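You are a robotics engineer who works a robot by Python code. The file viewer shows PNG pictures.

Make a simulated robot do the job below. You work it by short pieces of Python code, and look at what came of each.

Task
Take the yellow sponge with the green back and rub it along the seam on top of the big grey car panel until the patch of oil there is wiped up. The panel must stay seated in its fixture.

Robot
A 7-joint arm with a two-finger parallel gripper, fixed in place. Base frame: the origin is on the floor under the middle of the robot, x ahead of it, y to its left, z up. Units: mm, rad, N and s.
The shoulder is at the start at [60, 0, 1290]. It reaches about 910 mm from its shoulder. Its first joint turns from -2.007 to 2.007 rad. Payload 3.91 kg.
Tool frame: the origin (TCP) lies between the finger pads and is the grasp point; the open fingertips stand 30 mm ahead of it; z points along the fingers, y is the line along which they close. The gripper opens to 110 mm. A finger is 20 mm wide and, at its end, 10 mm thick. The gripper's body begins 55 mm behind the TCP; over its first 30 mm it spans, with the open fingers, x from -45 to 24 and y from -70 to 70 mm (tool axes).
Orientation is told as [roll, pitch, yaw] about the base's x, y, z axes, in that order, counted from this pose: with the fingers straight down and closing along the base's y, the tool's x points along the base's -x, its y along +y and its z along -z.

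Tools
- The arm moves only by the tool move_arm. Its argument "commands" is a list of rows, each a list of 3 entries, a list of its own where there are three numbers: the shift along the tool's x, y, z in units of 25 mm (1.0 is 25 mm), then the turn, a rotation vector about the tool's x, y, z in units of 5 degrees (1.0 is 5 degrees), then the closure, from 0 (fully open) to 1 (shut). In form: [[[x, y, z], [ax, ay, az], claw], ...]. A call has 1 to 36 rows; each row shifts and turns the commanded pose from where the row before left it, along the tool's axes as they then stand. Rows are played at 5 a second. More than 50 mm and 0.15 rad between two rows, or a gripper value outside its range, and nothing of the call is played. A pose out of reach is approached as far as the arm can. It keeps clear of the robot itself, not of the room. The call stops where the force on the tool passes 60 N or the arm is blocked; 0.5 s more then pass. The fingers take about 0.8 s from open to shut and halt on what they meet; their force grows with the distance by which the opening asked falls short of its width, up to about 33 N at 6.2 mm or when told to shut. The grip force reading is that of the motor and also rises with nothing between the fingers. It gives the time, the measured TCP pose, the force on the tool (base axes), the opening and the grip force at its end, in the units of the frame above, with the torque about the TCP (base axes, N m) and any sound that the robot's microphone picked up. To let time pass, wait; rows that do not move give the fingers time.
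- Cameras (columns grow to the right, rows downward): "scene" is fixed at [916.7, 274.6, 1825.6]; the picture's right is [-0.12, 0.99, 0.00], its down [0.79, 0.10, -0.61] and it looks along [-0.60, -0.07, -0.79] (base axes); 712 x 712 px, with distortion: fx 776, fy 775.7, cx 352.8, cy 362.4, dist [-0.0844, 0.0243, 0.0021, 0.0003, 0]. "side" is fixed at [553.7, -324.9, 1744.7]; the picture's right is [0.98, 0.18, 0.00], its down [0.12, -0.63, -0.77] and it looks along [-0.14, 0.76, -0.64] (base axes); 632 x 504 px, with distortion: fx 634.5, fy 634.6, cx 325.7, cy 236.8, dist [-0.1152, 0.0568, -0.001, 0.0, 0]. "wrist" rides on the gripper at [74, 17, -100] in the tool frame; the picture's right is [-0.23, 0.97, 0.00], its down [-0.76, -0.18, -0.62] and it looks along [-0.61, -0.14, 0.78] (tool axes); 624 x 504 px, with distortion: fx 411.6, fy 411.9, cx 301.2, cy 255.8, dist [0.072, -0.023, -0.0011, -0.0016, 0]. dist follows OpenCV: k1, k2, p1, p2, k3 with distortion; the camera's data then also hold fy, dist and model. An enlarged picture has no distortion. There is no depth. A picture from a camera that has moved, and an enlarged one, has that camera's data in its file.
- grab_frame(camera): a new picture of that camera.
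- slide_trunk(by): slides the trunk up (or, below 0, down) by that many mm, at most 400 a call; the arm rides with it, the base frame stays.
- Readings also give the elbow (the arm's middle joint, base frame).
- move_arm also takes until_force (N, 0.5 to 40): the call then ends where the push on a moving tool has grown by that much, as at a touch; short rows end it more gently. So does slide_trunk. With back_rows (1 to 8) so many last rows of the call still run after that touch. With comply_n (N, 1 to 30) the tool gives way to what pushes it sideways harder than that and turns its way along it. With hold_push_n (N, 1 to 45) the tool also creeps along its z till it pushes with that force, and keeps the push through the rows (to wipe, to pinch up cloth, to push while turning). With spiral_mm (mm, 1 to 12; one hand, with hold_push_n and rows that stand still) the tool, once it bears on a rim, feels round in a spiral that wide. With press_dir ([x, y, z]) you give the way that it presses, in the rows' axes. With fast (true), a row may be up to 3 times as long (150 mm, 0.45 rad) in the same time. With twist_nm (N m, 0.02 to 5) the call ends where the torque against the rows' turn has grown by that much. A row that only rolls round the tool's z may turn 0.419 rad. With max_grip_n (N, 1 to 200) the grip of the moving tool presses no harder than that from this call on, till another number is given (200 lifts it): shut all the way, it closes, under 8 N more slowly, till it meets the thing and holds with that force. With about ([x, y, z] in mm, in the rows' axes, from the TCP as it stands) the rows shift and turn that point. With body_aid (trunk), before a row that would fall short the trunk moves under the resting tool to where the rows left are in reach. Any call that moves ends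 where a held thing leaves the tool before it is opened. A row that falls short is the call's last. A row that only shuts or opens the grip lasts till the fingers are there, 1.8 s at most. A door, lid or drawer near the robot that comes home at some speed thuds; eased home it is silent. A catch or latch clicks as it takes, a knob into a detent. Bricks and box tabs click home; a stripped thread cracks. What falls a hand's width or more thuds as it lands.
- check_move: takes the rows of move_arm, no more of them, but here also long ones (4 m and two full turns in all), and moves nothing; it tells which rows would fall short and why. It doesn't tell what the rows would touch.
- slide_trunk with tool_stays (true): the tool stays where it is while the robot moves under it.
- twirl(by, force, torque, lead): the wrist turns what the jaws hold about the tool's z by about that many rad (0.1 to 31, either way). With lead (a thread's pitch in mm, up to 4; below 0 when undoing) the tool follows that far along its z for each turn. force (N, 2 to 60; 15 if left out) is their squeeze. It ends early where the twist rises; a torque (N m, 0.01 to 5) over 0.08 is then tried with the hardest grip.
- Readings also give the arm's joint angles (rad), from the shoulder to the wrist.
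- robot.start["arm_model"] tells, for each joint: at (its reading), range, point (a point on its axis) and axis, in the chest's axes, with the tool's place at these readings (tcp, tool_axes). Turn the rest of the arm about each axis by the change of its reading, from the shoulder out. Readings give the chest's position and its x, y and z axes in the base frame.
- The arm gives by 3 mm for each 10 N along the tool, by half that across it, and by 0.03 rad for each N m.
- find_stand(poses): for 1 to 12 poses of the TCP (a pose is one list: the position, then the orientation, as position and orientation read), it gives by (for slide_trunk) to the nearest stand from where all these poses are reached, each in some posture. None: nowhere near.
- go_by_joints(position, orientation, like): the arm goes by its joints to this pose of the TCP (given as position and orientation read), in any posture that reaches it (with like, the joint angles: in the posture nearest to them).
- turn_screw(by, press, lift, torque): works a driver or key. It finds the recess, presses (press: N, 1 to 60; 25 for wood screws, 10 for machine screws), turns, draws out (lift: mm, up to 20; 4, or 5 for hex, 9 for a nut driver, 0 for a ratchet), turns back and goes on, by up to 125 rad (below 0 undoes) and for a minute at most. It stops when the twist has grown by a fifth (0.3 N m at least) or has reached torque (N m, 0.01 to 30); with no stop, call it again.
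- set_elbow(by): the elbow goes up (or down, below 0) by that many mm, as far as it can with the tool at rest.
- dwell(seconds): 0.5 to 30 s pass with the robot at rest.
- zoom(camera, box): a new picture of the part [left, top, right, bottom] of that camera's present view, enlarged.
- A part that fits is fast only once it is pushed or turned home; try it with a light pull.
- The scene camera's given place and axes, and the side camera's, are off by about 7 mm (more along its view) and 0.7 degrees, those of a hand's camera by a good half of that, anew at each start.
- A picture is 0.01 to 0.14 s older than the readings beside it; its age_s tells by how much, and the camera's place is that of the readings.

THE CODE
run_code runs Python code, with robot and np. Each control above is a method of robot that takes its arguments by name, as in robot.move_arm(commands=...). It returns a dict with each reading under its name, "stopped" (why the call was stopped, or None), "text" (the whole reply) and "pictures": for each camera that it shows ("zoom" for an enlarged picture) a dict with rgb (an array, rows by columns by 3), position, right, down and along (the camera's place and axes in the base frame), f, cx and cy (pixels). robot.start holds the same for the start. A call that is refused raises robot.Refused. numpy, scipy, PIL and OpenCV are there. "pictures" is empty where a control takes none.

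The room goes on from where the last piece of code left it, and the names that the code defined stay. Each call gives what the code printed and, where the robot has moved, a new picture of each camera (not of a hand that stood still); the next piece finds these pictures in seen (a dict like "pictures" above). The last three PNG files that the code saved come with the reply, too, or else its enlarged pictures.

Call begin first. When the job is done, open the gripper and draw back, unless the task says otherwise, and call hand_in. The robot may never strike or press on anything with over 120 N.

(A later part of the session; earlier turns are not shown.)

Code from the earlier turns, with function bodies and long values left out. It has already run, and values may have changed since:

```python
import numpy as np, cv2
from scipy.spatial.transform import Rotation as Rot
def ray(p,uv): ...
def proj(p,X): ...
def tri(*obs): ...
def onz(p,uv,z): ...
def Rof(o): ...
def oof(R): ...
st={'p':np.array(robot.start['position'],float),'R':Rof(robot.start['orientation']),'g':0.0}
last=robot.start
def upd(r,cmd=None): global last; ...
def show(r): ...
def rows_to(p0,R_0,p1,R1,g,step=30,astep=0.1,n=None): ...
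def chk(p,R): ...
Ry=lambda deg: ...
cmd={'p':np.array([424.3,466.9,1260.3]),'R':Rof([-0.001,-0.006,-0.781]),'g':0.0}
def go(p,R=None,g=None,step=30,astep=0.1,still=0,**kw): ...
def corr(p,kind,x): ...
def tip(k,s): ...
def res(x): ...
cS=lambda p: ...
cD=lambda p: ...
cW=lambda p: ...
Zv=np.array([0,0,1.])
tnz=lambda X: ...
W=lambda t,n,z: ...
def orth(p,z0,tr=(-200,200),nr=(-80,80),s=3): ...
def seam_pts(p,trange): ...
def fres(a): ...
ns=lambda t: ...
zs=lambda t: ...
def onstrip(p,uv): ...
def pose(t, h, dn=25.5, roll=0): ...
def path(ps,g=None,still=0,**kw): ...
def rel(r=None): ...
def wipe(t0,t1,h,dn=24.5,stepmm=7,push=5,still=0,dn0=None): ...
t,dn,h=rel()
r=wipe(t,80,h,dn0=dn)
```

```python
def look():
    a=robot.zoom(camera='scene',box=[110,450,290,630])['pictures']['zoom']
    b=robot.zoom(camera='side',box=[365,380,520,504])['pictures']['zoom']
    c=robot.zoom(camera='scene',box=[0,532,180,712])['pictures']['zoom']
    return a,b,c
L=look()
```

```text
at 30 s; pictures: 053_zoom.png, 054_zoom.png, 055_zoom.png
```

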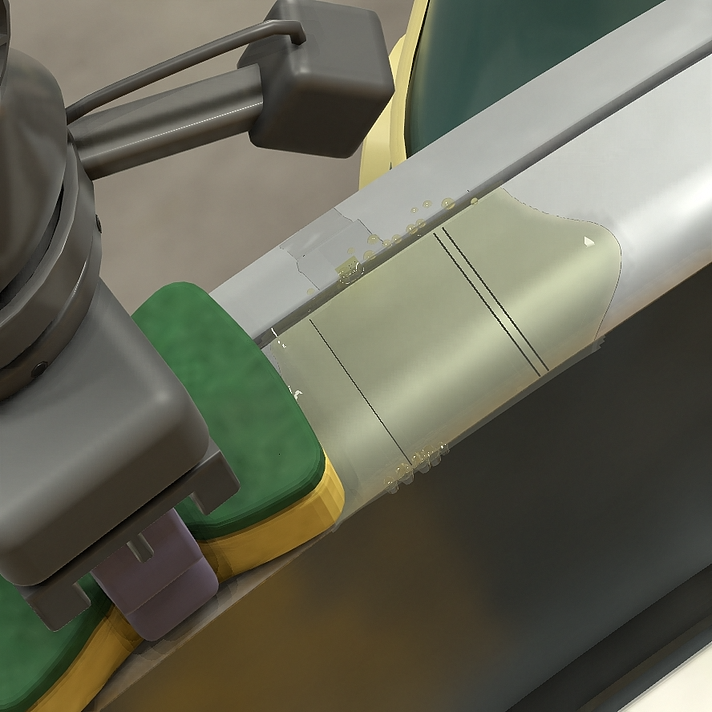

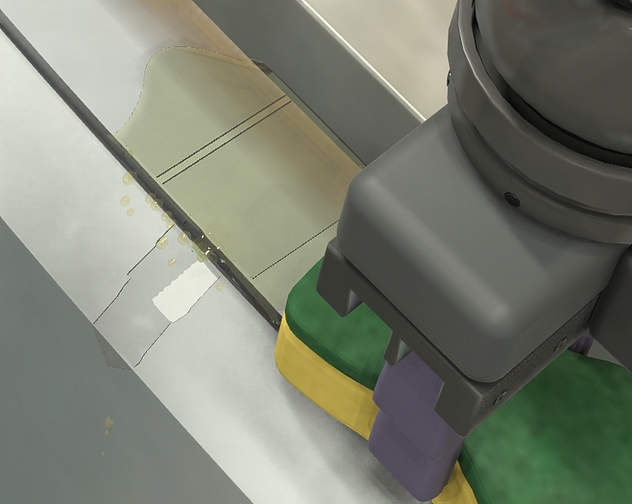

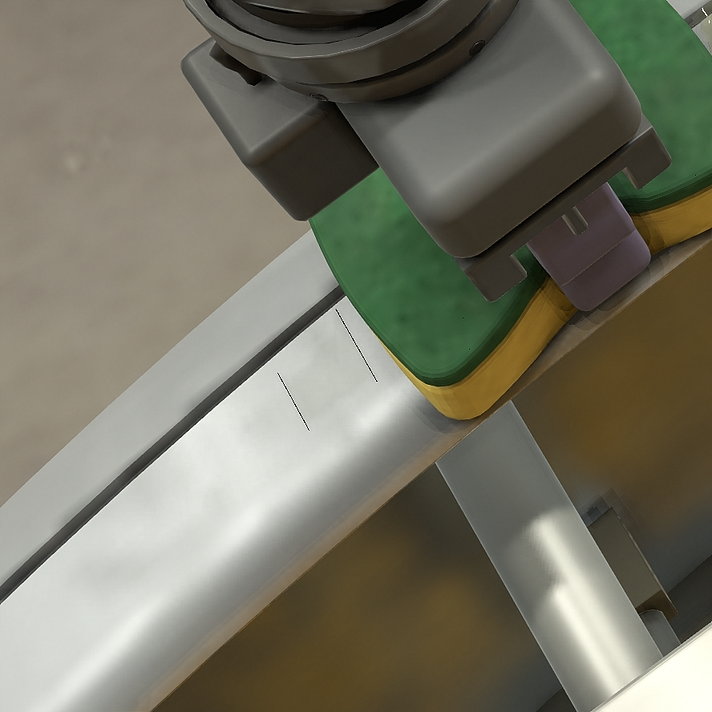

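```python
def sync(t,dn=24.5):
    _,_,h=rel();cmd['p'],cmd['R']=pose(t,h,dn);return h
h=sync(80)
r=wipe(80,-75,h,dn=25.5,stepmm=4.5);rel()
L=look()
```

```text
t 82.3 dn 21.9 h 36.1  Ftool [-1.68  0.09 -6.07]
t 37.1 pos [549.2, 140.5, 1169.7] ori [0.004, -0.025, -0.808] F [2.4, -1.5, 4.2] M [-0.07, -0.06, 0.02] w 42.7 ff 7.2 stopped None
t -70.7 dn 24.3 h 36.9  Ftool [-2.83  0.69 -4.15]
at 37 s; pictures: scene, wrist, side, 057_zoom.png, 058_zoom.png, 059_zoom.png
```

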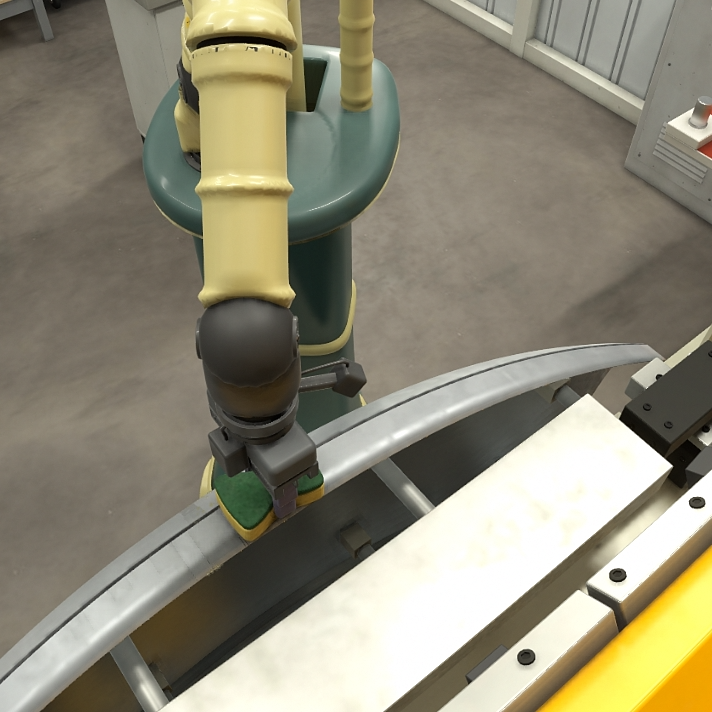

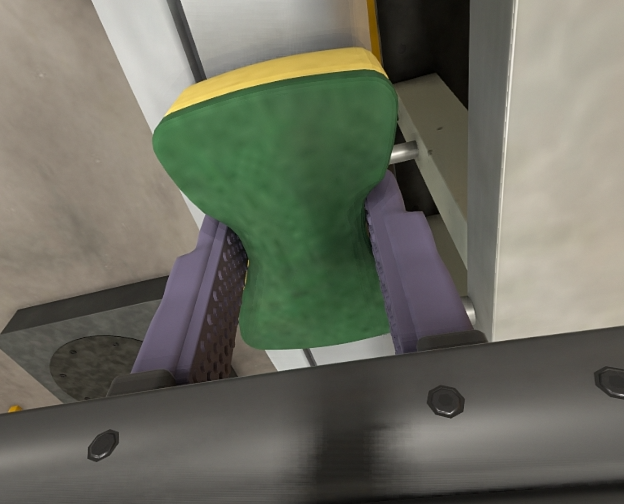

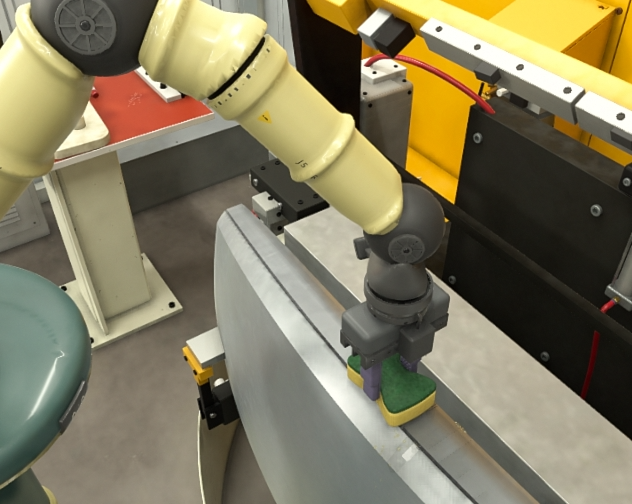

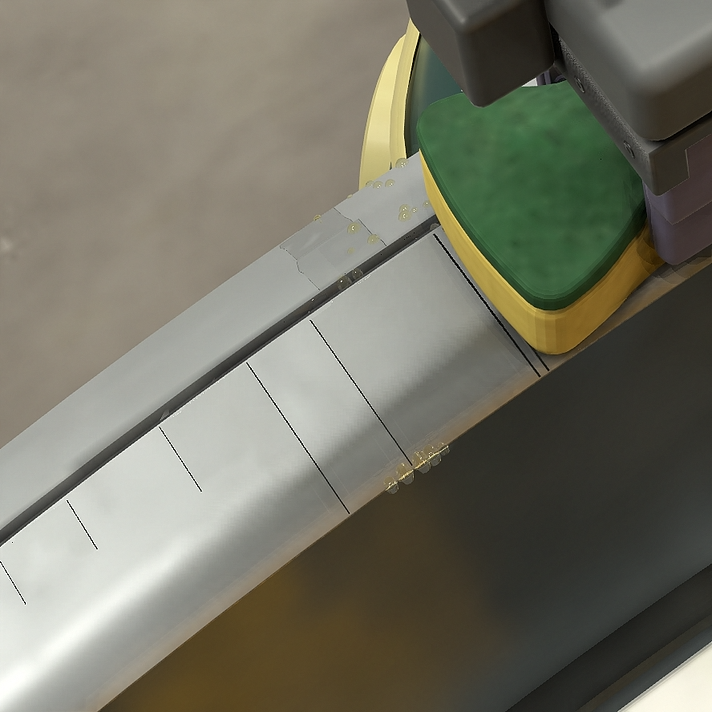

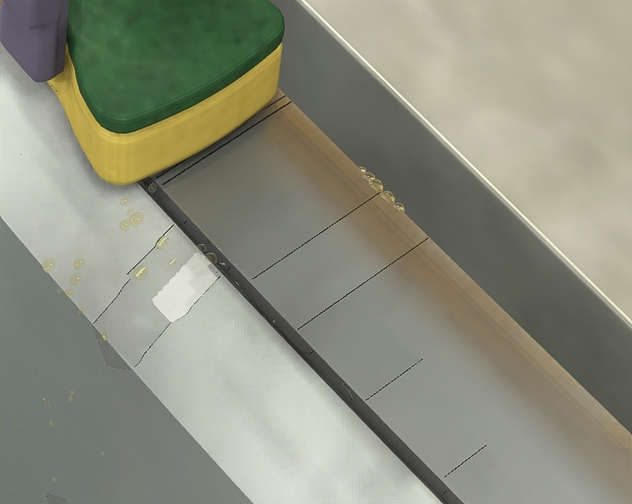

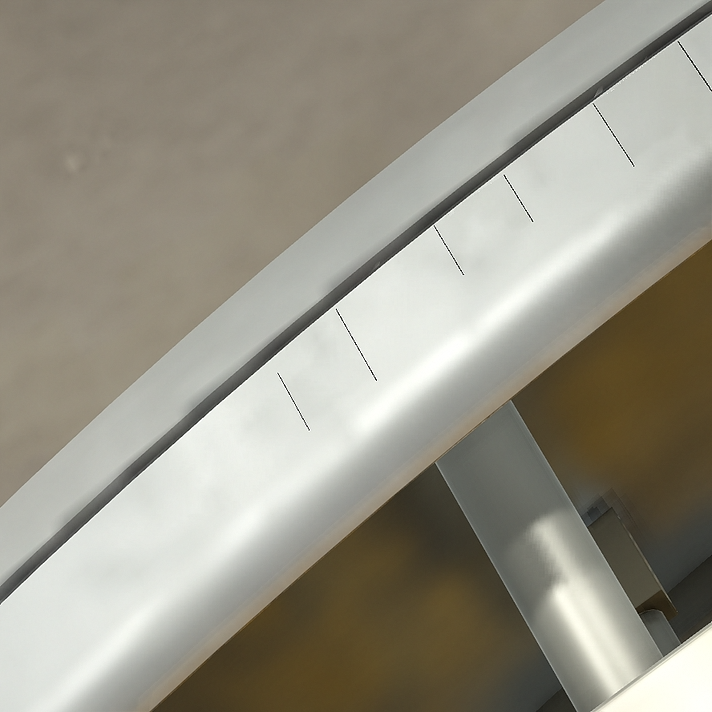

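```python
a,b=cS(L[0]),cD(L[1])
for u,v in [((283,246),(134,366)),((334,208),(94,323)),((385,244),(172,226)),((319,290),(219,277)),((353,227),(140,271)),((374,239),(162,242)),((318,218),(104,337)),((402,164),(48,264)),((392,487),(399,207)),((444,452),(363,170)),((408,477),(388,197))]:
    X,e=tri((a,u),(b,v));X=tnz(X);print(X,e,'dn',X[1]-ns(X[0]),'dz',X[2]-zs(X[0]))
h=sync(-75,25.5)
r=wipe(-75,-115,h,dn=25.5,stepmm=7);rel()
h=sync(-115,25.5)
r=wipe(-115,130,h,dn=22,stepmm=7,dn0=25.5);rel()
L=look()
```

```text
[  11.51  -54.81 1111.36] [0.1, 0.1] dn -30.85533814821996 dz -21.71314393163061
[  -4.8   -56.21 1111.76] [0.1, 0.1] dn -31.50969391976639 dz -21.468616867441597
[  -7.75  -27.81 1131.8 ] [0.2, 0.2] dn -2.985750691872912 dz -1.444106496122913
[  12.01  -26.95 1131.56] [0.1, 0.1] dn -3.0267464748120325 dz -1.5036028999581958
[  -4.58  -41.02 1124.78] [0.0, 0.0] dn -16.329300957517884 dz -8.444558178510988
[  -6.51  -32.17 1129.22] [0.2, 0.2] dn -7.399706784820417 dz -4.015708961150949
[   0.03  -56.38 1111.45] [0.1, 0.1] dn -31.88523528616858 dz -21.744999091405134
[ -26.09  -56.21 1112.76] [0.1, 0.1] dn -30.747372092205033 dz -20.521125295089405
[  23.5    30.05 1131.69] [0.3, 0.3] dn 53.36147053531654 dz -1.1971529067127449
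[   8.73   29.9  1131.57] [0.2, 0.2] dn 53.99302756881965 dz -1.5369667743805167
[  19.09   29.98 1131.17] [0.2, 0.2] dn 53.53308322121018 dz -1.789984043792856
t -70.7 dn 24.3 h 36.9  Ftool [-2.83  0.69 -4.15]
t 42.0 pos [522.2, 170.4, 1166.7] ori [0.003, -0.039, -0.826] F [1.4, -1.3, 5.6] M [-0.08, -0.04, -0.02] w 42.7 ff 7.1 stopped None
t -111.1 dn 25.2 h 35.0  Ftool [-2.1   0.15 -5.53]
t -111.1 dn 25.2 h 35.0  Ftool [-2.1   0.15 -5.53]
t 49.5 pos [692.9, -1.3, 1165.2] ori [-0.005, 0.06, -0.706] F [-0.9, 0.2, 5.1] M [0.04, 0.0, 0.04] w 42.7 ff 7.0 stopped None
t 130.2 dn 18.4 h 36.4  Ftool [ 1.11 -0.42 -5.04]
at 50 s; pictures: scene, wrist, side, 063_zoom.png, 064_zoom.png, 065_zoom.png
```

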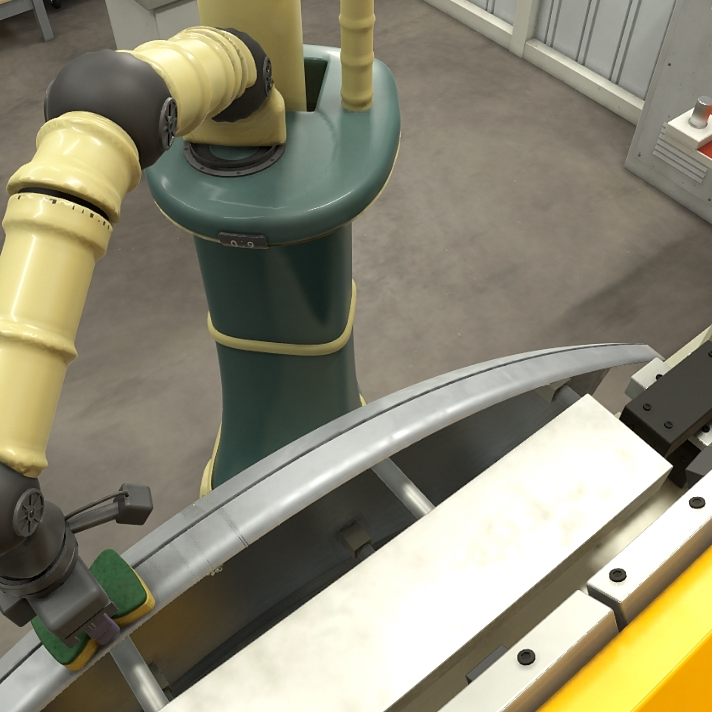

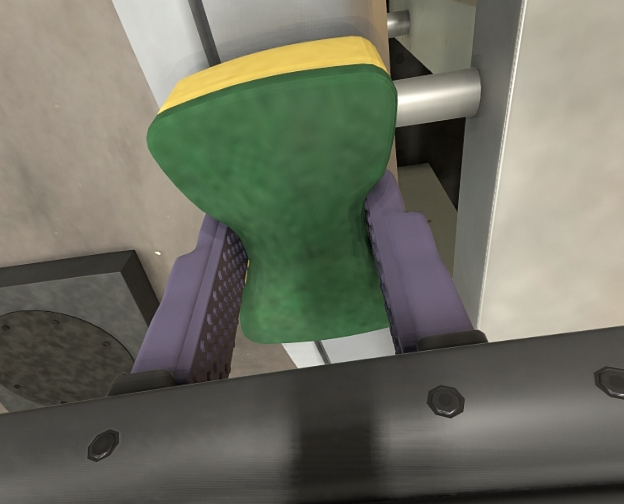

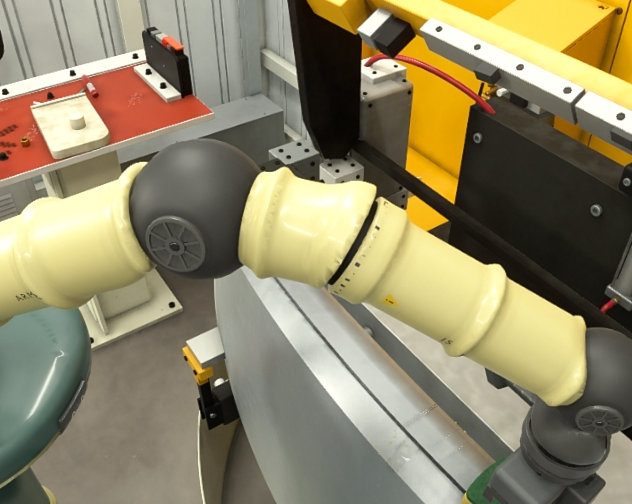

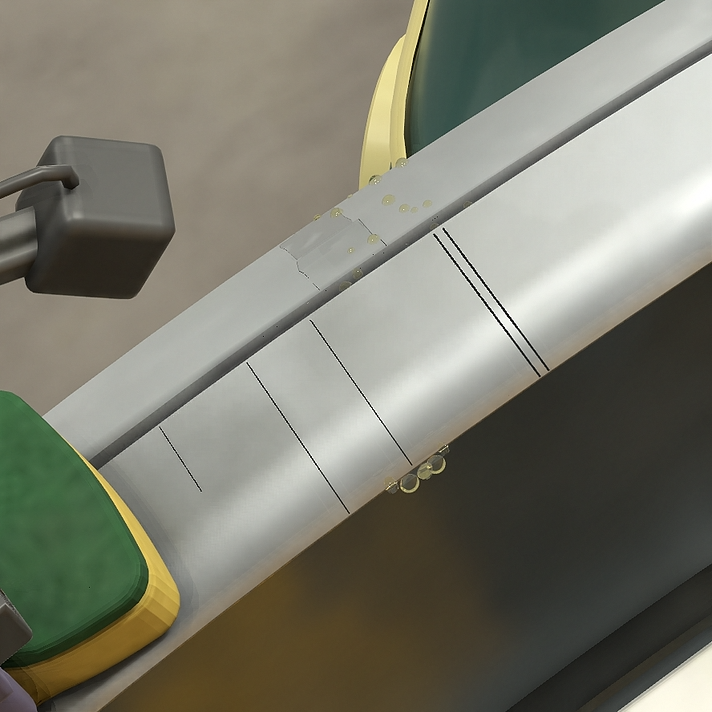

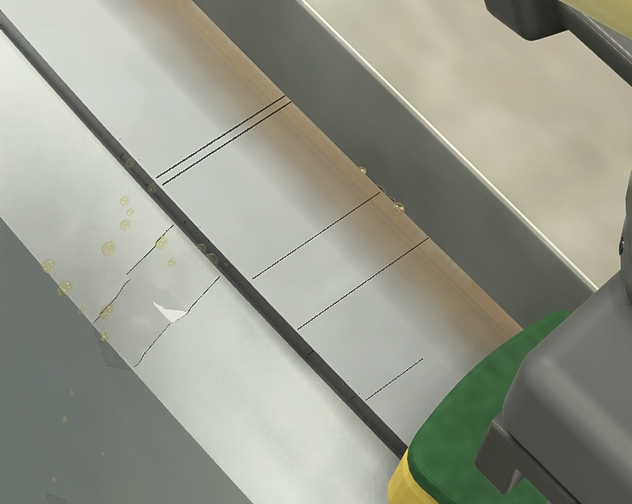

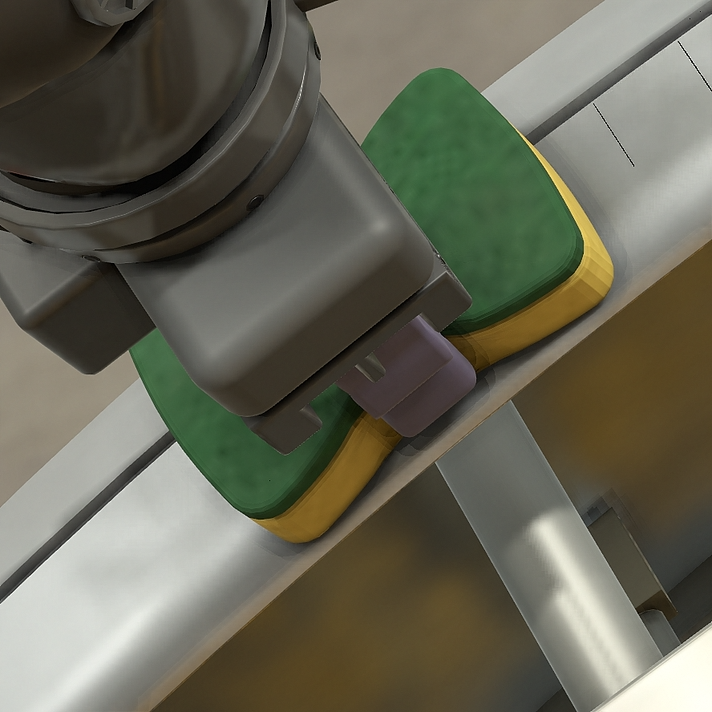

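```python
def pose(t,h,dn=25.5,roll=0,dz=0):
    e=W(t+1,ns(t+1),zs(t+1))-W(t-1,ns(t-1),zs(t-1));e/=np.linalg.norm(e)
    y=np.cross(Zv,e);y/=np.linalg.norm(y);up=np.cross(e,y)
    R=np.stack([-e,y,-up],1)@Rot.from_rotvec([roll,0,0]).as_matrix()
    return W(t,ns(t),zs(t))+dn*y+dz*up-h*R[:,2],R
def rel2(dn,roll,dz):
    t=tnz(st['p'])[0]
    for i in range(4):
        p,R=pose(t,0,dn,roll,dz);d=R.T@(st['p']-p);t-=d[0]
    f=R.T@np.array(last.get('mean force',last['ft_force']))
    print('t %.1f side %.1f h %.1f  Ftool %s'%(t,d[1],-d[2],f));return t,d[1],-d[2]
h=sync(130,22)
BV=dict(dn=-17.2,roll=np.radians(-35),dz=-11.5)
ps=[pose(130,50,22),pose(125,65,20),pose(100,75,0,np.radians(-17)),pose(75,62,**BV),pose(75,50,**BV)]
r=path(ps);rel2(**BV)
r=path([pose(75,h,**BV) for h in (47,44,42,40,38,36)],until_force=3);rel2(**BV)
```

```text
t 130.2 dn 18.4 h 36.4  Ftool [ 1.11 -0.42 -5.04]
t 54.4 pos [605.9, -13.8, 1157.9] ori [0.609, 0.033, -0.731] F [-0.6, 0.5, -0.6] M [0.0, 0.01, -0.03] w 42.6 ff 5.8 stopped None
t 74.3 side -3.3 h 48.6  Ftool [ 0.76 -0.38  0.5 ]
t 56.3 pos [610.2, -10.9, 1150.6] ori [0.611, 0.031, -0.73] F [0.1, -1.6, 2.1] M [0.02, -0.01, -0.01] w 43.0 ff 7.5 stopped stopped in row 6: the force on the tool changed by as much as was asked; the commanded pose now lies on the row's line, as far along as the tool got
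t 75.8 side -3.4 h 39.8  Ftool [-1.06  0.3  -2.4 ]
at 56 s; pictures: scene, wrist, side
```

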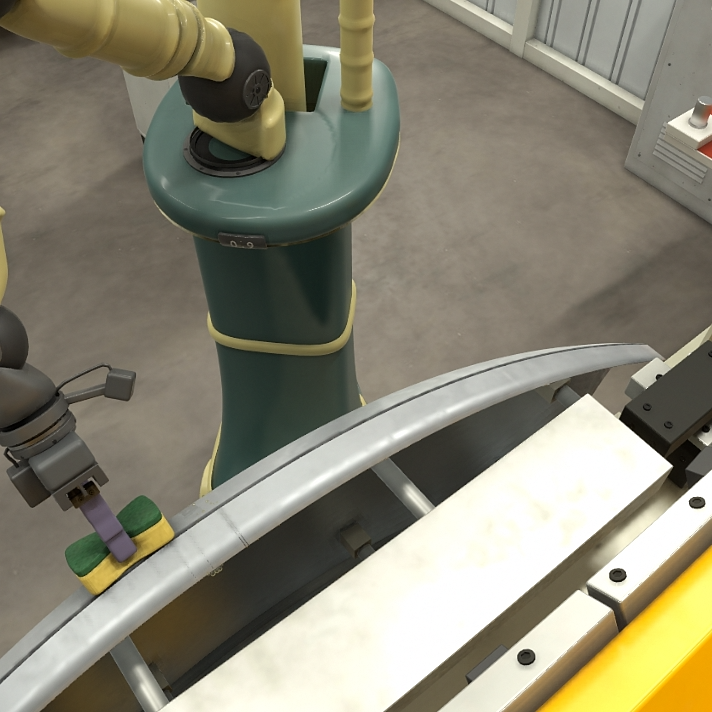

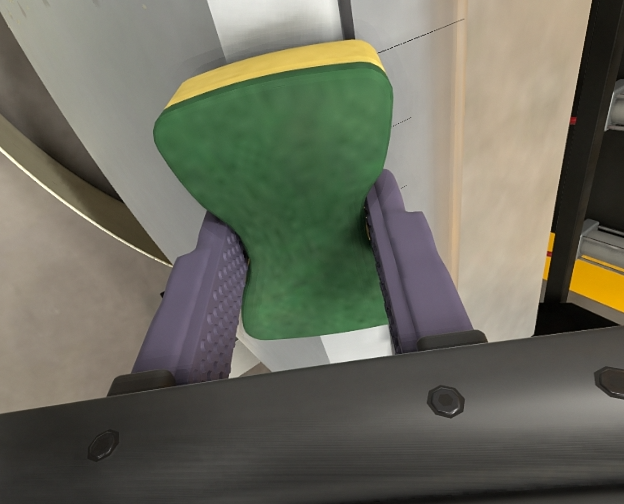

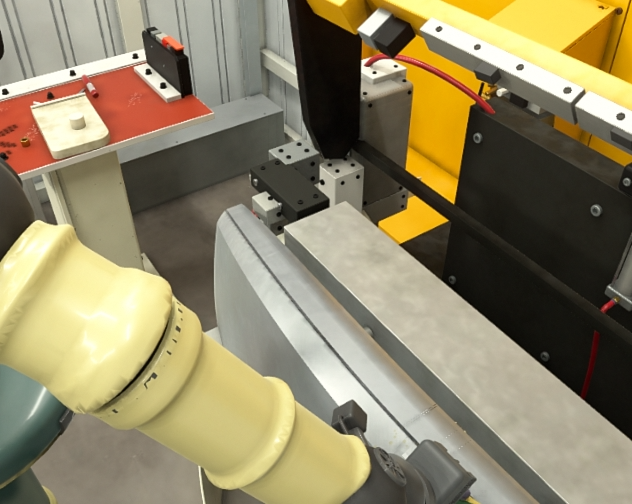

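```python
print(last['elbow'],last['joint angles'])
def wipe2(t0,t1,h,K,stepmm=6,push=4,still=0):
    n=int(np.ceil(abs(t1-t0)/stepmm));ts=np.linspace(t0,t1,n+1)[1:]
    return path([pose(t,h,**K) for t in ts],hold_push_n=push,still=still)
t,s,h=rel2(**BV)
r=wipe2(t,-85,h,BV,stepmm=5);t,s,h=rel2(**BV);print(r['text'])
L=look()
```

```text
[325.3, -129.1, 1547.8] [0.513, 0.764, 0.429, 1.843, 0.719, 0.386, -0.14]
t 75.8 side -3.4 h 39.8  Ftool [-1.06  0.3  -2.4 ]
t 63.3 pos [494.1, 107.6, 1150.7] ori [0.612, -0.018, -0.815] F [-0.5, -2.5, 4.1] M [-0.01, -0.03, -0.05] w 42.9 ff 7.3 stopped None
t -85.3 side -0.2 h 36.4  Ftool [-1.57  0.62 -4.52]
time: 63.3
position: [494.1, 107.6, 1150.7]
orientation: [0.612, -0.018, -0.815]
ft_force: [-0.5, -2.5, 4.1]
moment: [-0.01, -0.03, -0.05]
width: 42.9
finger_force: 7.3
joint angles: [0.681, 0.789, 0.991, 2.342, 0.831, -0.316, -0.079]
elbow: [304.6, -156.8, 1550.9]
joints allow a turn about the tool's z of: [3.84, -5.061]
trunk travel left (down, up): [-876.0, 114.0]
chest position: [-0.3, 1.2, 1290.1]
chest axes: [[1.0, 0.0, 0.0001], [0.0, 1.0, 0.0003], [-0.0001, -0.0003, 1.0]]
at 63 s; pictures: scene, wrist, side, 071_zoom.png, 072_zoom.png, 073_zoom.png
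```

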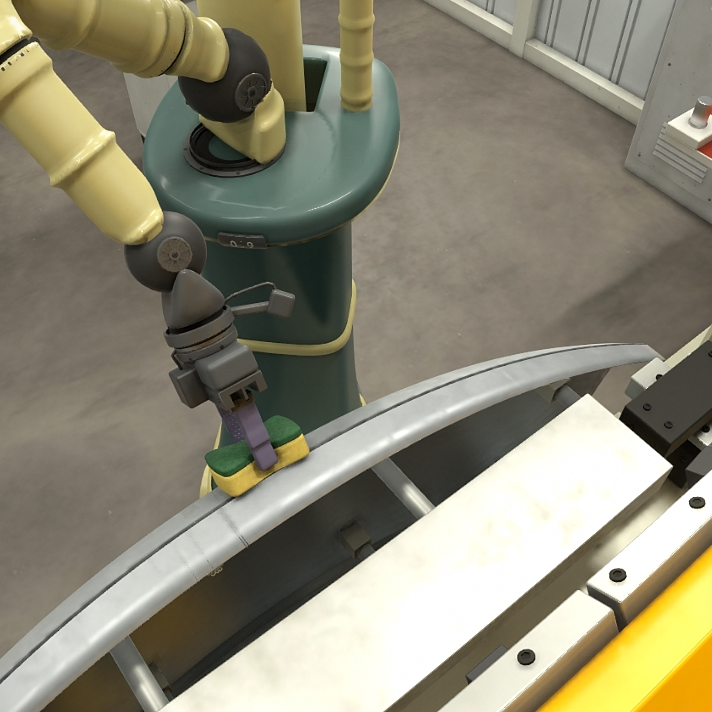

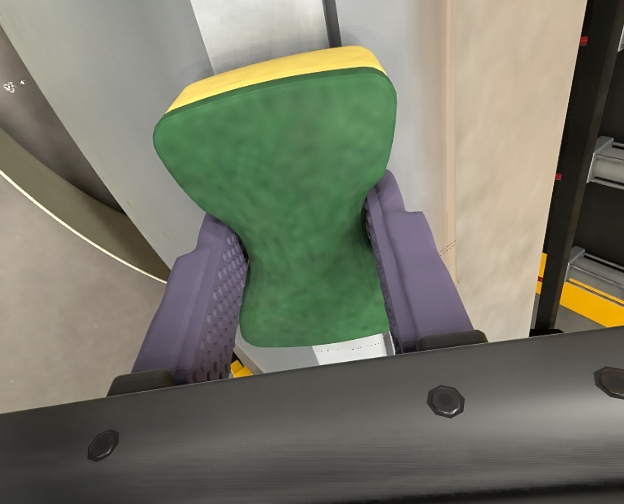

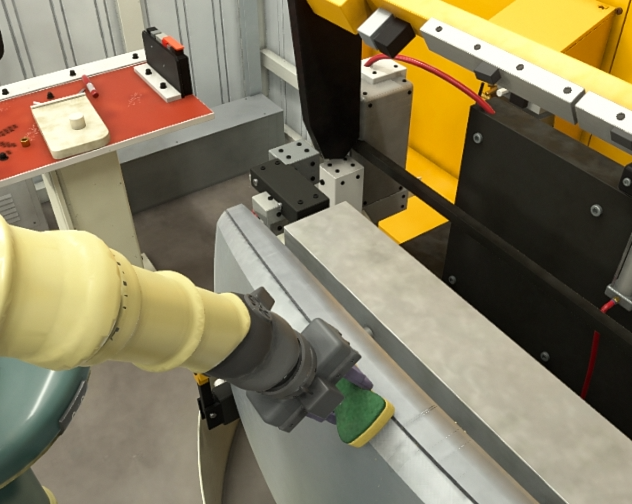

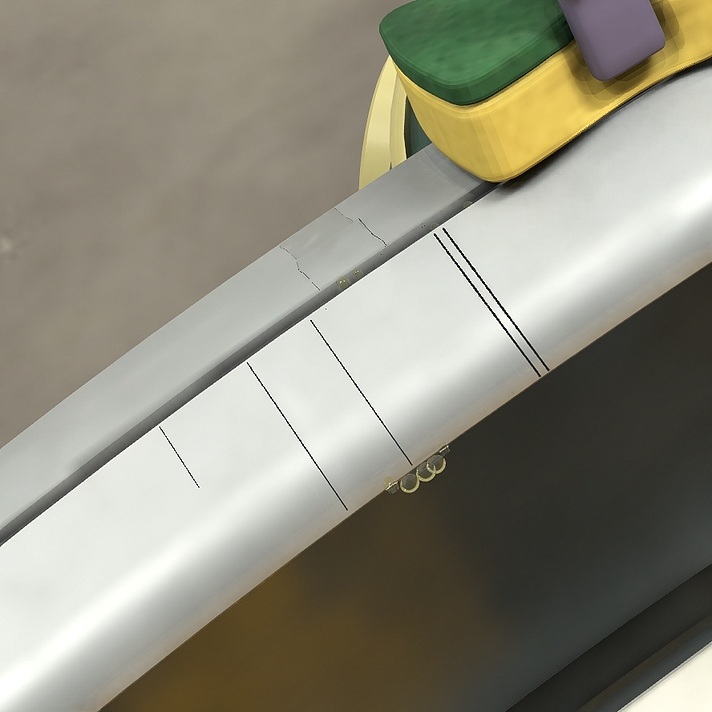

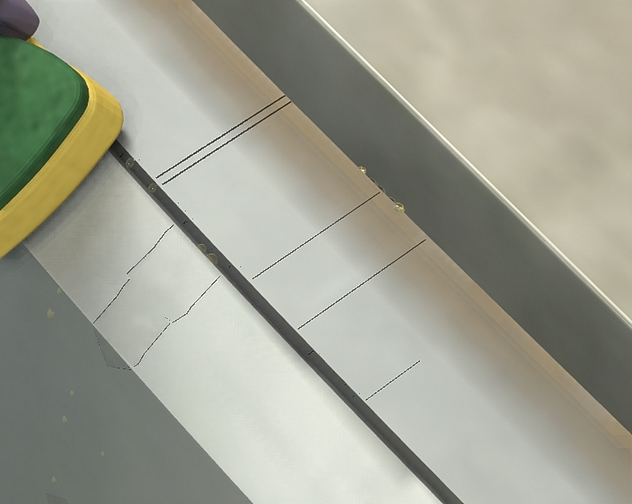

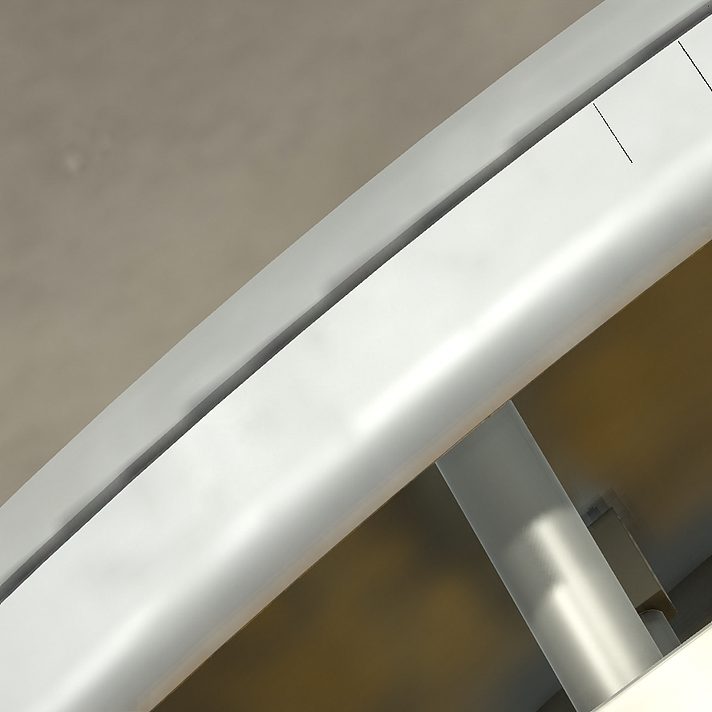

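```python
def sync2(t,K):
    _,_,h=rel2(**K);cmd['p'],cmd['R']=pose(t,h,**K);return h
h=sync2(-85,BV)
r=wipe2(-85,60,h,BV,stepmm=5,push=5);h=sync2(60,BV)
r=wipe2(60,-70,h,BV,stepmm=5,push=5);h=sync2(-70,BV)
SM=dict(dn=0,roll=np.radians(-15),dz=0)
r=path([pose(-70,50,**BV),pose(-72,52,**SM),pose(-72,47,**SM)]);rel2(**SM)
r=path([pose(-72,h,**SM) for h in (44,42,40,38,36)],until_force=3);t,s,h=rel2(**SM)
print(last['elbow'],last['joint angles'])
L=look()
```

```text
t -85.3 side -0.2 h 36.4  Ftool [-1.57  0.62 -4.52]
t 69.5 pos [599.2, 5.1, 1148.9] ori [0.613, 0.043, -0.734] F [-3.5, -1.0, 5.2] M [0.07, 0.01, 0.06] w 42.9 ff 7.3 stopped None
t 57.6 side -1.0 h 35.3  Ftool [ 2.08  0.42 -5.98]
t 75.2 pos [506.2, 95.6, 1150.3] ori [0.613, -0.011, -0.804] F [0.0, -4.3, 4.1] M [-0.05, -0.03, -0.05] w 42.9 ff 6.6 stopped None
t -68.7 side -0.3 h 35.5  Ftool [-3.17 -0.13 -5.03]
t 77.5 pos [523.2, 119.4, 1175.4] ori [0.256, -0.017, -0.801] F [-0.6, -0.4, -1.5] M [-0.04, 0.03, 0.01] w 42.2 ff 6.3 stopped None
t -73.4 side 2.3 h 43.5  Ftool [ 0.16 -1.07  1.26]
t 79.0 pos [524.1, 118.6, 1169.6] ori [0.256, -0.017, -0.801] F [-0.8, 0.1, 1.4] M [-0.01, -0.01, 0.01] w 42.5 ff 7.3 stopped stopped in row 5: the force on the tool changed by as much as was asked; the commanded pose now lies on the row's line, as far along as the tool got
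t -72.4 side 0.9 h 37.9  Ftool [ 0.6  -0.12 -1.5 ]
[276.0, 76.6, 1606.4] [-0.38, 0.541, -0.239, 2.023, 0.623, 0.436, 0.438]
at 79 s; pictures: scene, wrist, side, 079_zoom.png, 080_zoom.png, 081_zoom.png
```

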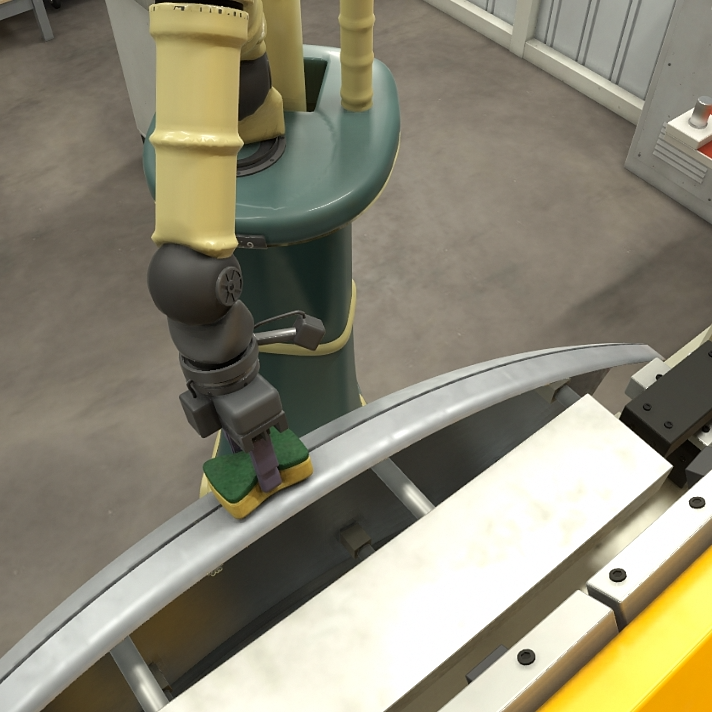

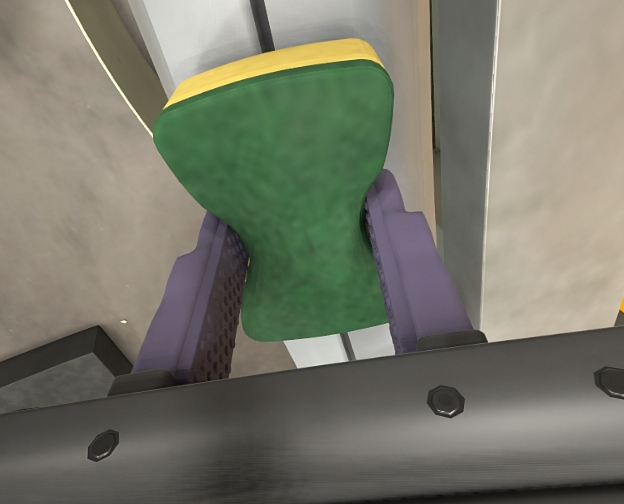

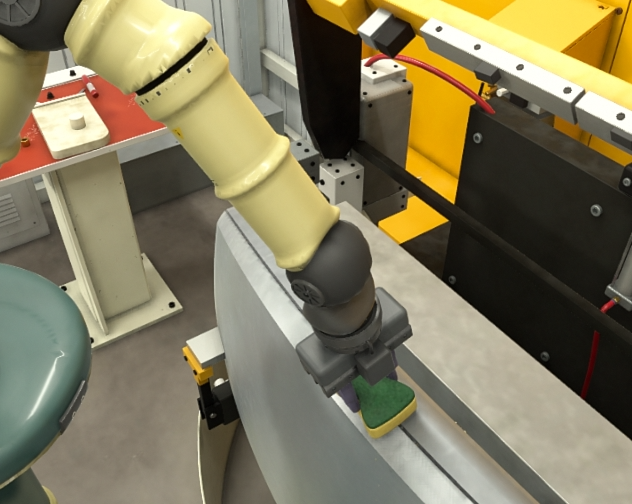

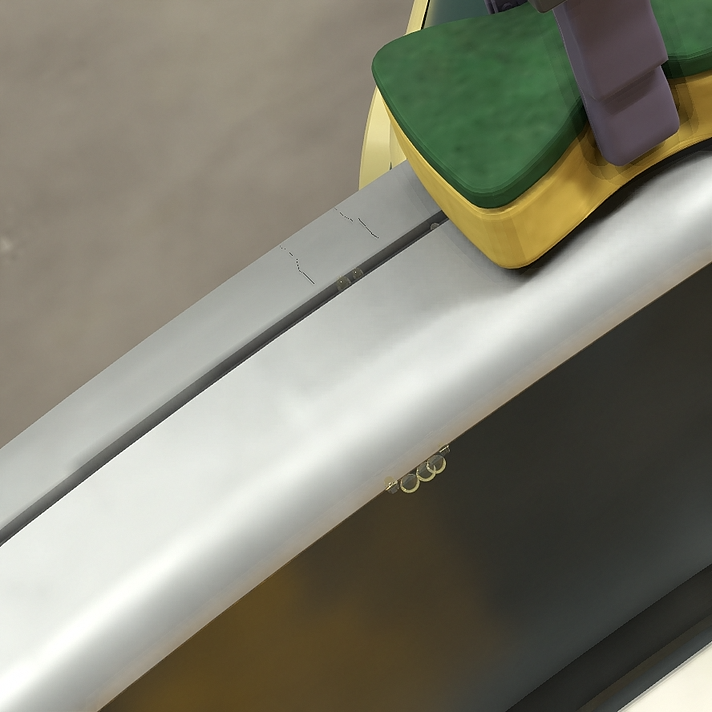

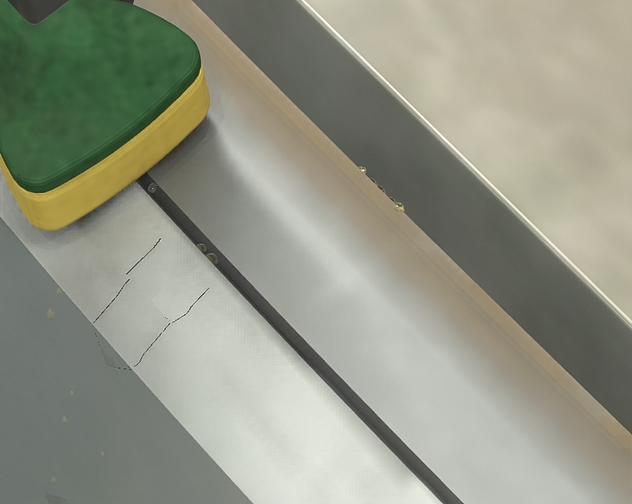

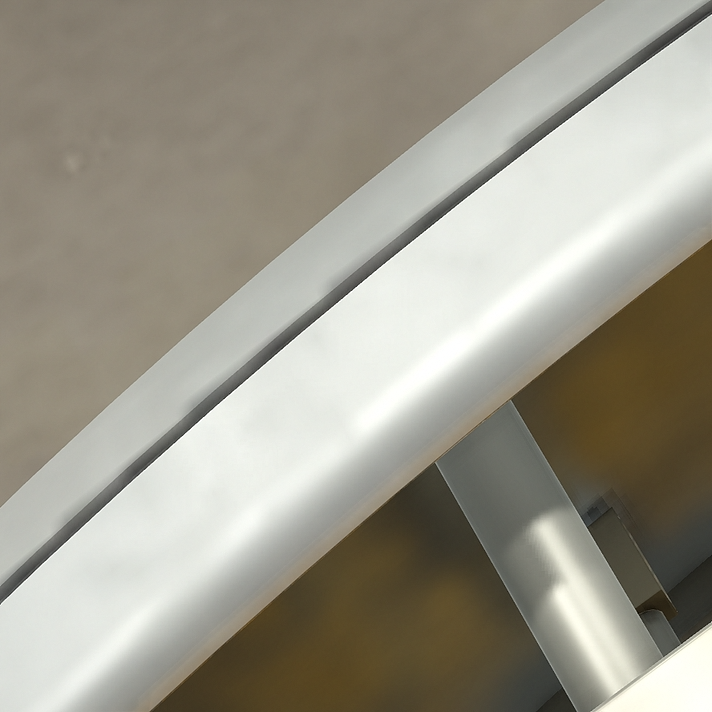

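```python
r=wipe2(t,70,h,SM,stepmm=5,push=5);h=sync2(70,SM)
r=wipe2(70,-90,h,SM,stepmm=5,push=5);h=sync2(-90,SM)
L=look()
```

```text
t 85.3 pos [628.3, 19.4, 1161.6] ori [0.267, 0.041, -0.728] F [-1.8, 0.3, 5.3] M [0.06, 0.03, 0.01] w 43.0 ff 6.9 stopped None
t 68.9 side -0.1 h 31.0  Ftool [ 1.73  0.42 -5.32]
t 92.1 pos [512.4, 132.2, 1162.6] ori [0.27, -0.033, -0.819] F [1.4, -2.2, 6.1] M [-0.04, -0.07, -0.05] w 43.0 ff 7.4 stopped None
t -90.1 side 0.1 h 31.3  Ftool [-2.72  1.08 -5.95]
at 92 s; pictures: scene, wrist, side, 085_zoom.png, 086_zoom.png, 087_zoom.png
```

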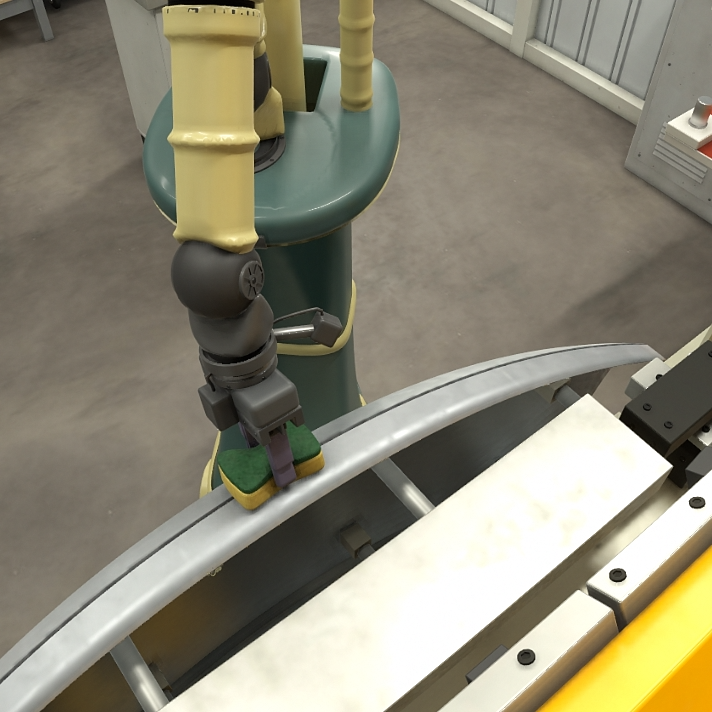

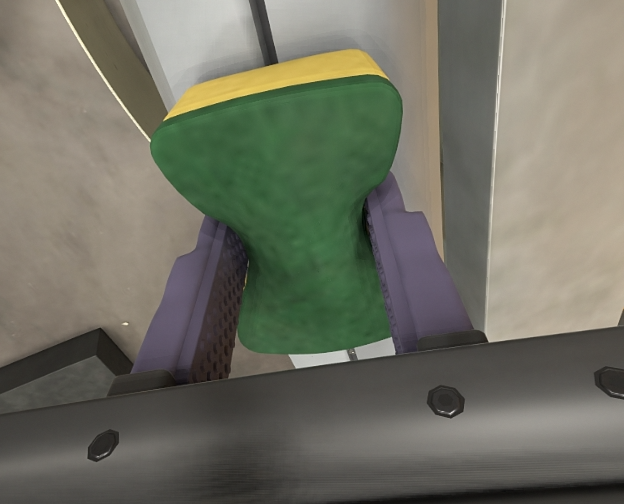

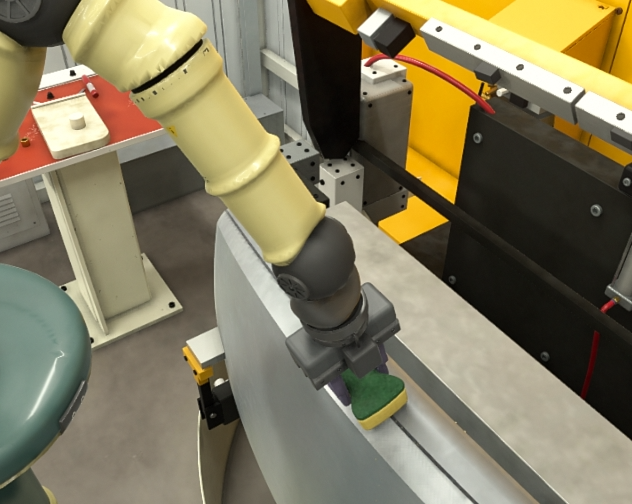

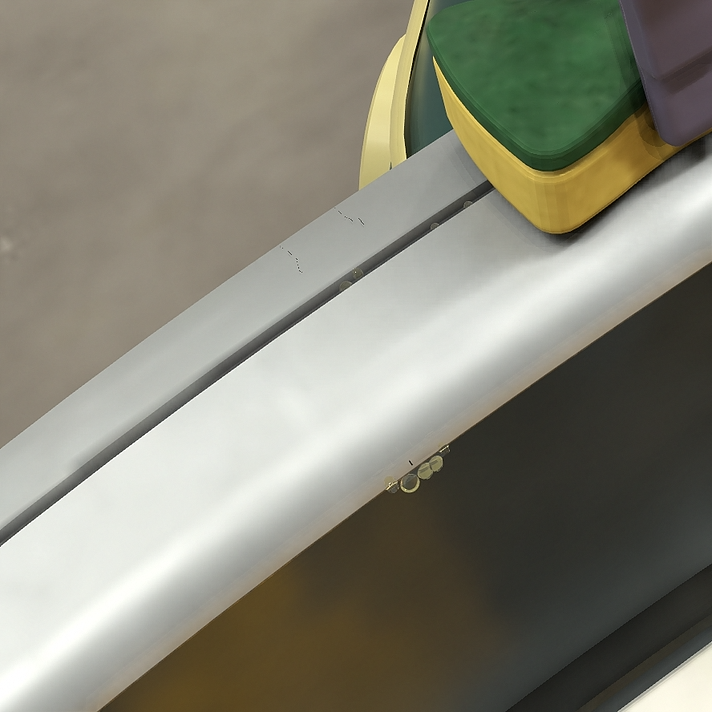

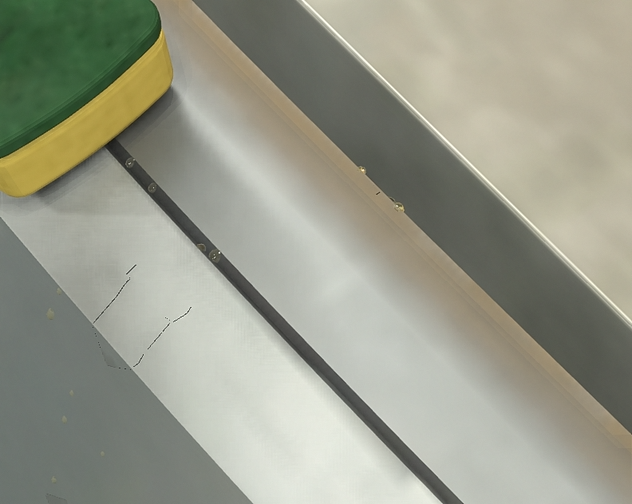

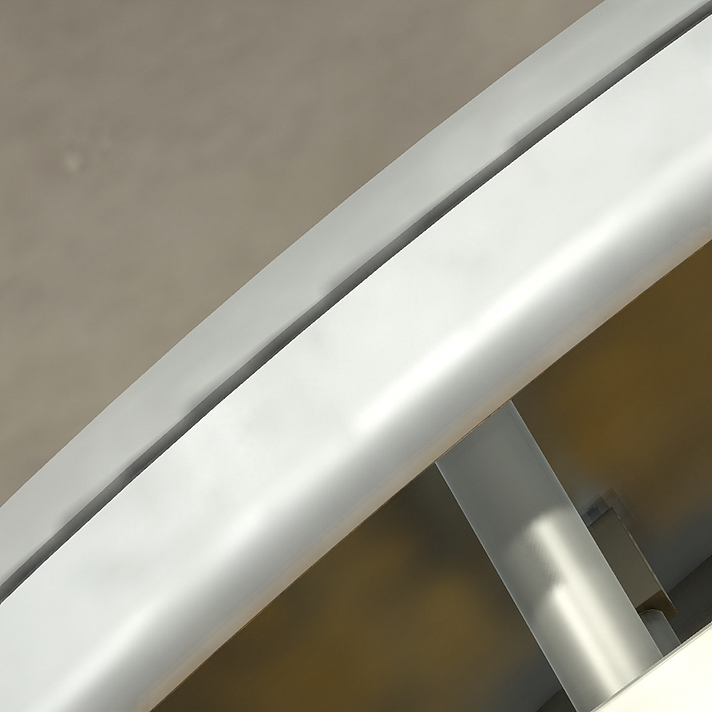

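```python
a,b=cS(L[0]),cD(L[1])
for u,v in [((346,286),(215,256)),((358,273),(202,247)),((434,227),(152,188)),((468,205),(130,162)),((392,487),(399,207)),((446,451),(362,170))]:
    X,e=tri((a,u),(b,v));X=tnz(X);print(X,e,'dn %.1f dz %.1f'%(X[1]-ns(X[0]),X[2]-zs(X[0])))
q1=robot.zoom(camera='scene',box=[175,485,265,585])
q2=robot.zoom(camera='side',box=[385,405,470,465])
q3=robot.zoom(camera='side',box=[250,380,430,504])
```

```text
[   6.14  -23.68 1131.53] [0.1, 0.1] dn 0.5 dz -1.6
[   1.93  -24.94 1131.61] [0.2, 0.2] dn -0.5 dz -1.6
[ -20.49  -24.58 1131.48] [0.0, 0.0] dn 0.7 dz -1.8
[ -30.7   -24.57 1131.69] [0.1, 0.1] dn 1.0 dz -1.6
[  23.5    30.05 1131.69] [0.3, 0.3] dn 53.4 dz -1.2
[   8.28   29.86 1131.2 ] [0.1, 0.1] dn 54.0 dz -1.9
at 92 s; pictures: 089_zoom.png, 090_zoom.png, 091_zoom.png
```

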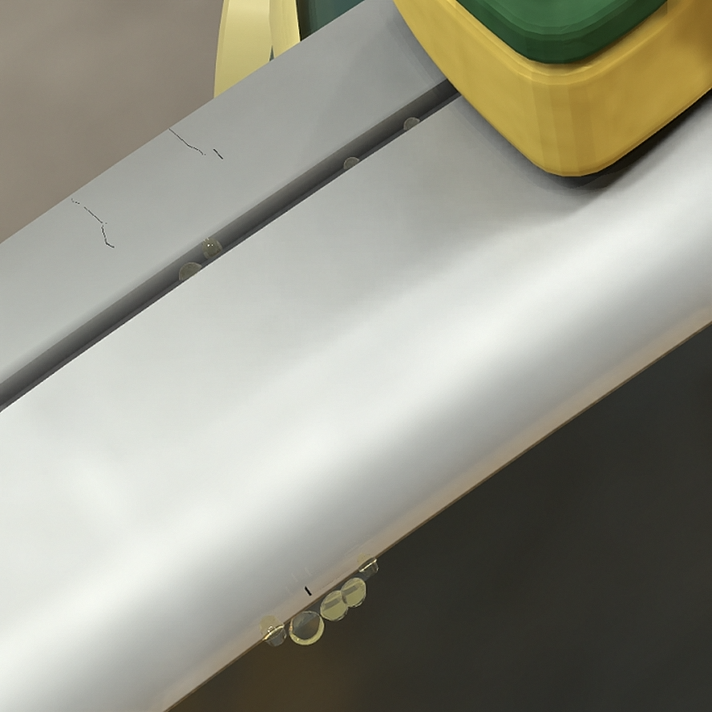

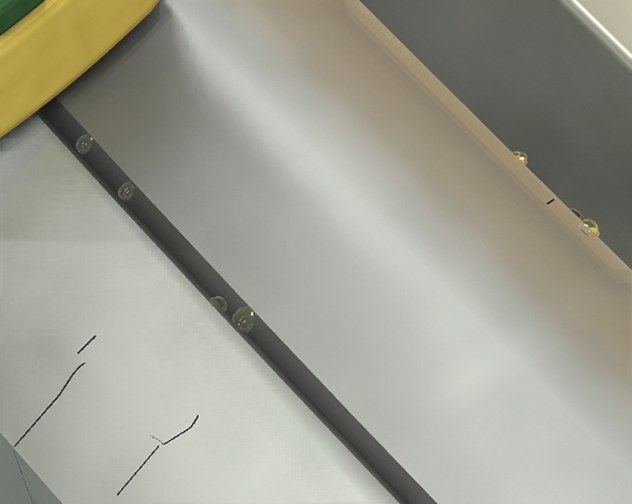

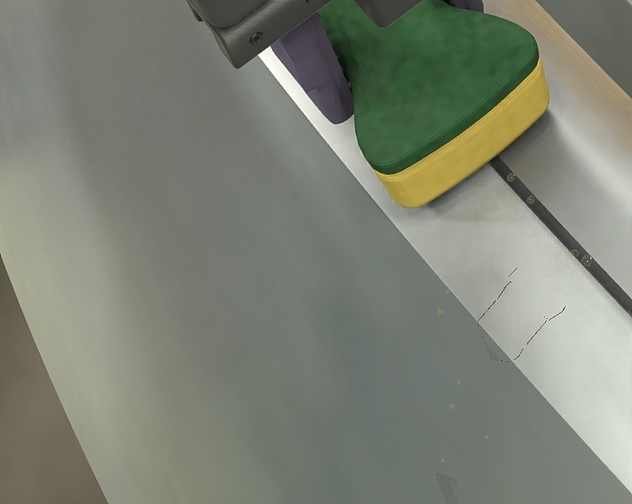

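```python
def pose3(t,h,side,dn,roll,dz=0):
    p,R=pose(t,h,dn,roll,dz);return p+side*R[:,1],R
BK=dict(dn=53.3,roll=np.radians(20),dz=-1)
ps=[pose(-90,48,**SM),pose(-85,62,10,np.radians(-8)),pose(-70,68,50,np.radians(6)),pose3(-55,58,38,**BK),pose3(-55,45,42,**BK),pose3(-55,33,42,**BK)]
rows=[];p0,R_=cmd['p'],cmd['R']
for p,R in ps+[pose3(30,33,32,**BK)]:
    rows+=rows_to(p0,R_,p,R,cmd['g'],45,0.12);p0,R_=p,R
print(robot.check_move(commands=rows)['text'])
r=path(ps[:4]);rel2(**BK)
r=path([pose3(-55,h,41,**BK) for h in (50,44,38,33)],until_force=3);rel2(**BK)
q1=robot.zoom(camera='scene',box=[170,430,350,610])
q2=robot.zoom(camera='side',box=[360,330,510,450])
```

```text
every row is in reach
t 94.5 pos [619.7, 188.7, 1172.3] ori [-0.346, -0.019, -0.8] F [-0.5, 0.8, 0.2] M [0.02, 0.02, -0.02] w 42.7 ff 6.1 stopped None
t -55.8 side 38.1 h 56.7  Ftool [ 0.92  0.12 -0.27]
t 95.9 pos [615.8, 185.6, 1148.1] ori [-0.345, -0.015, -0.8] F [0.7, -0.4, -0.3] M [-0.01, 0.0, -0.01] w 42.7 ff 6.3 stopped None
t -56.7 side 41.7 h 32.3  Ftool [-0.77  0.31  0.22]
at 96 s; pictures: scene, wrist, side, 095_zoom.png, 096_zoom.png
```

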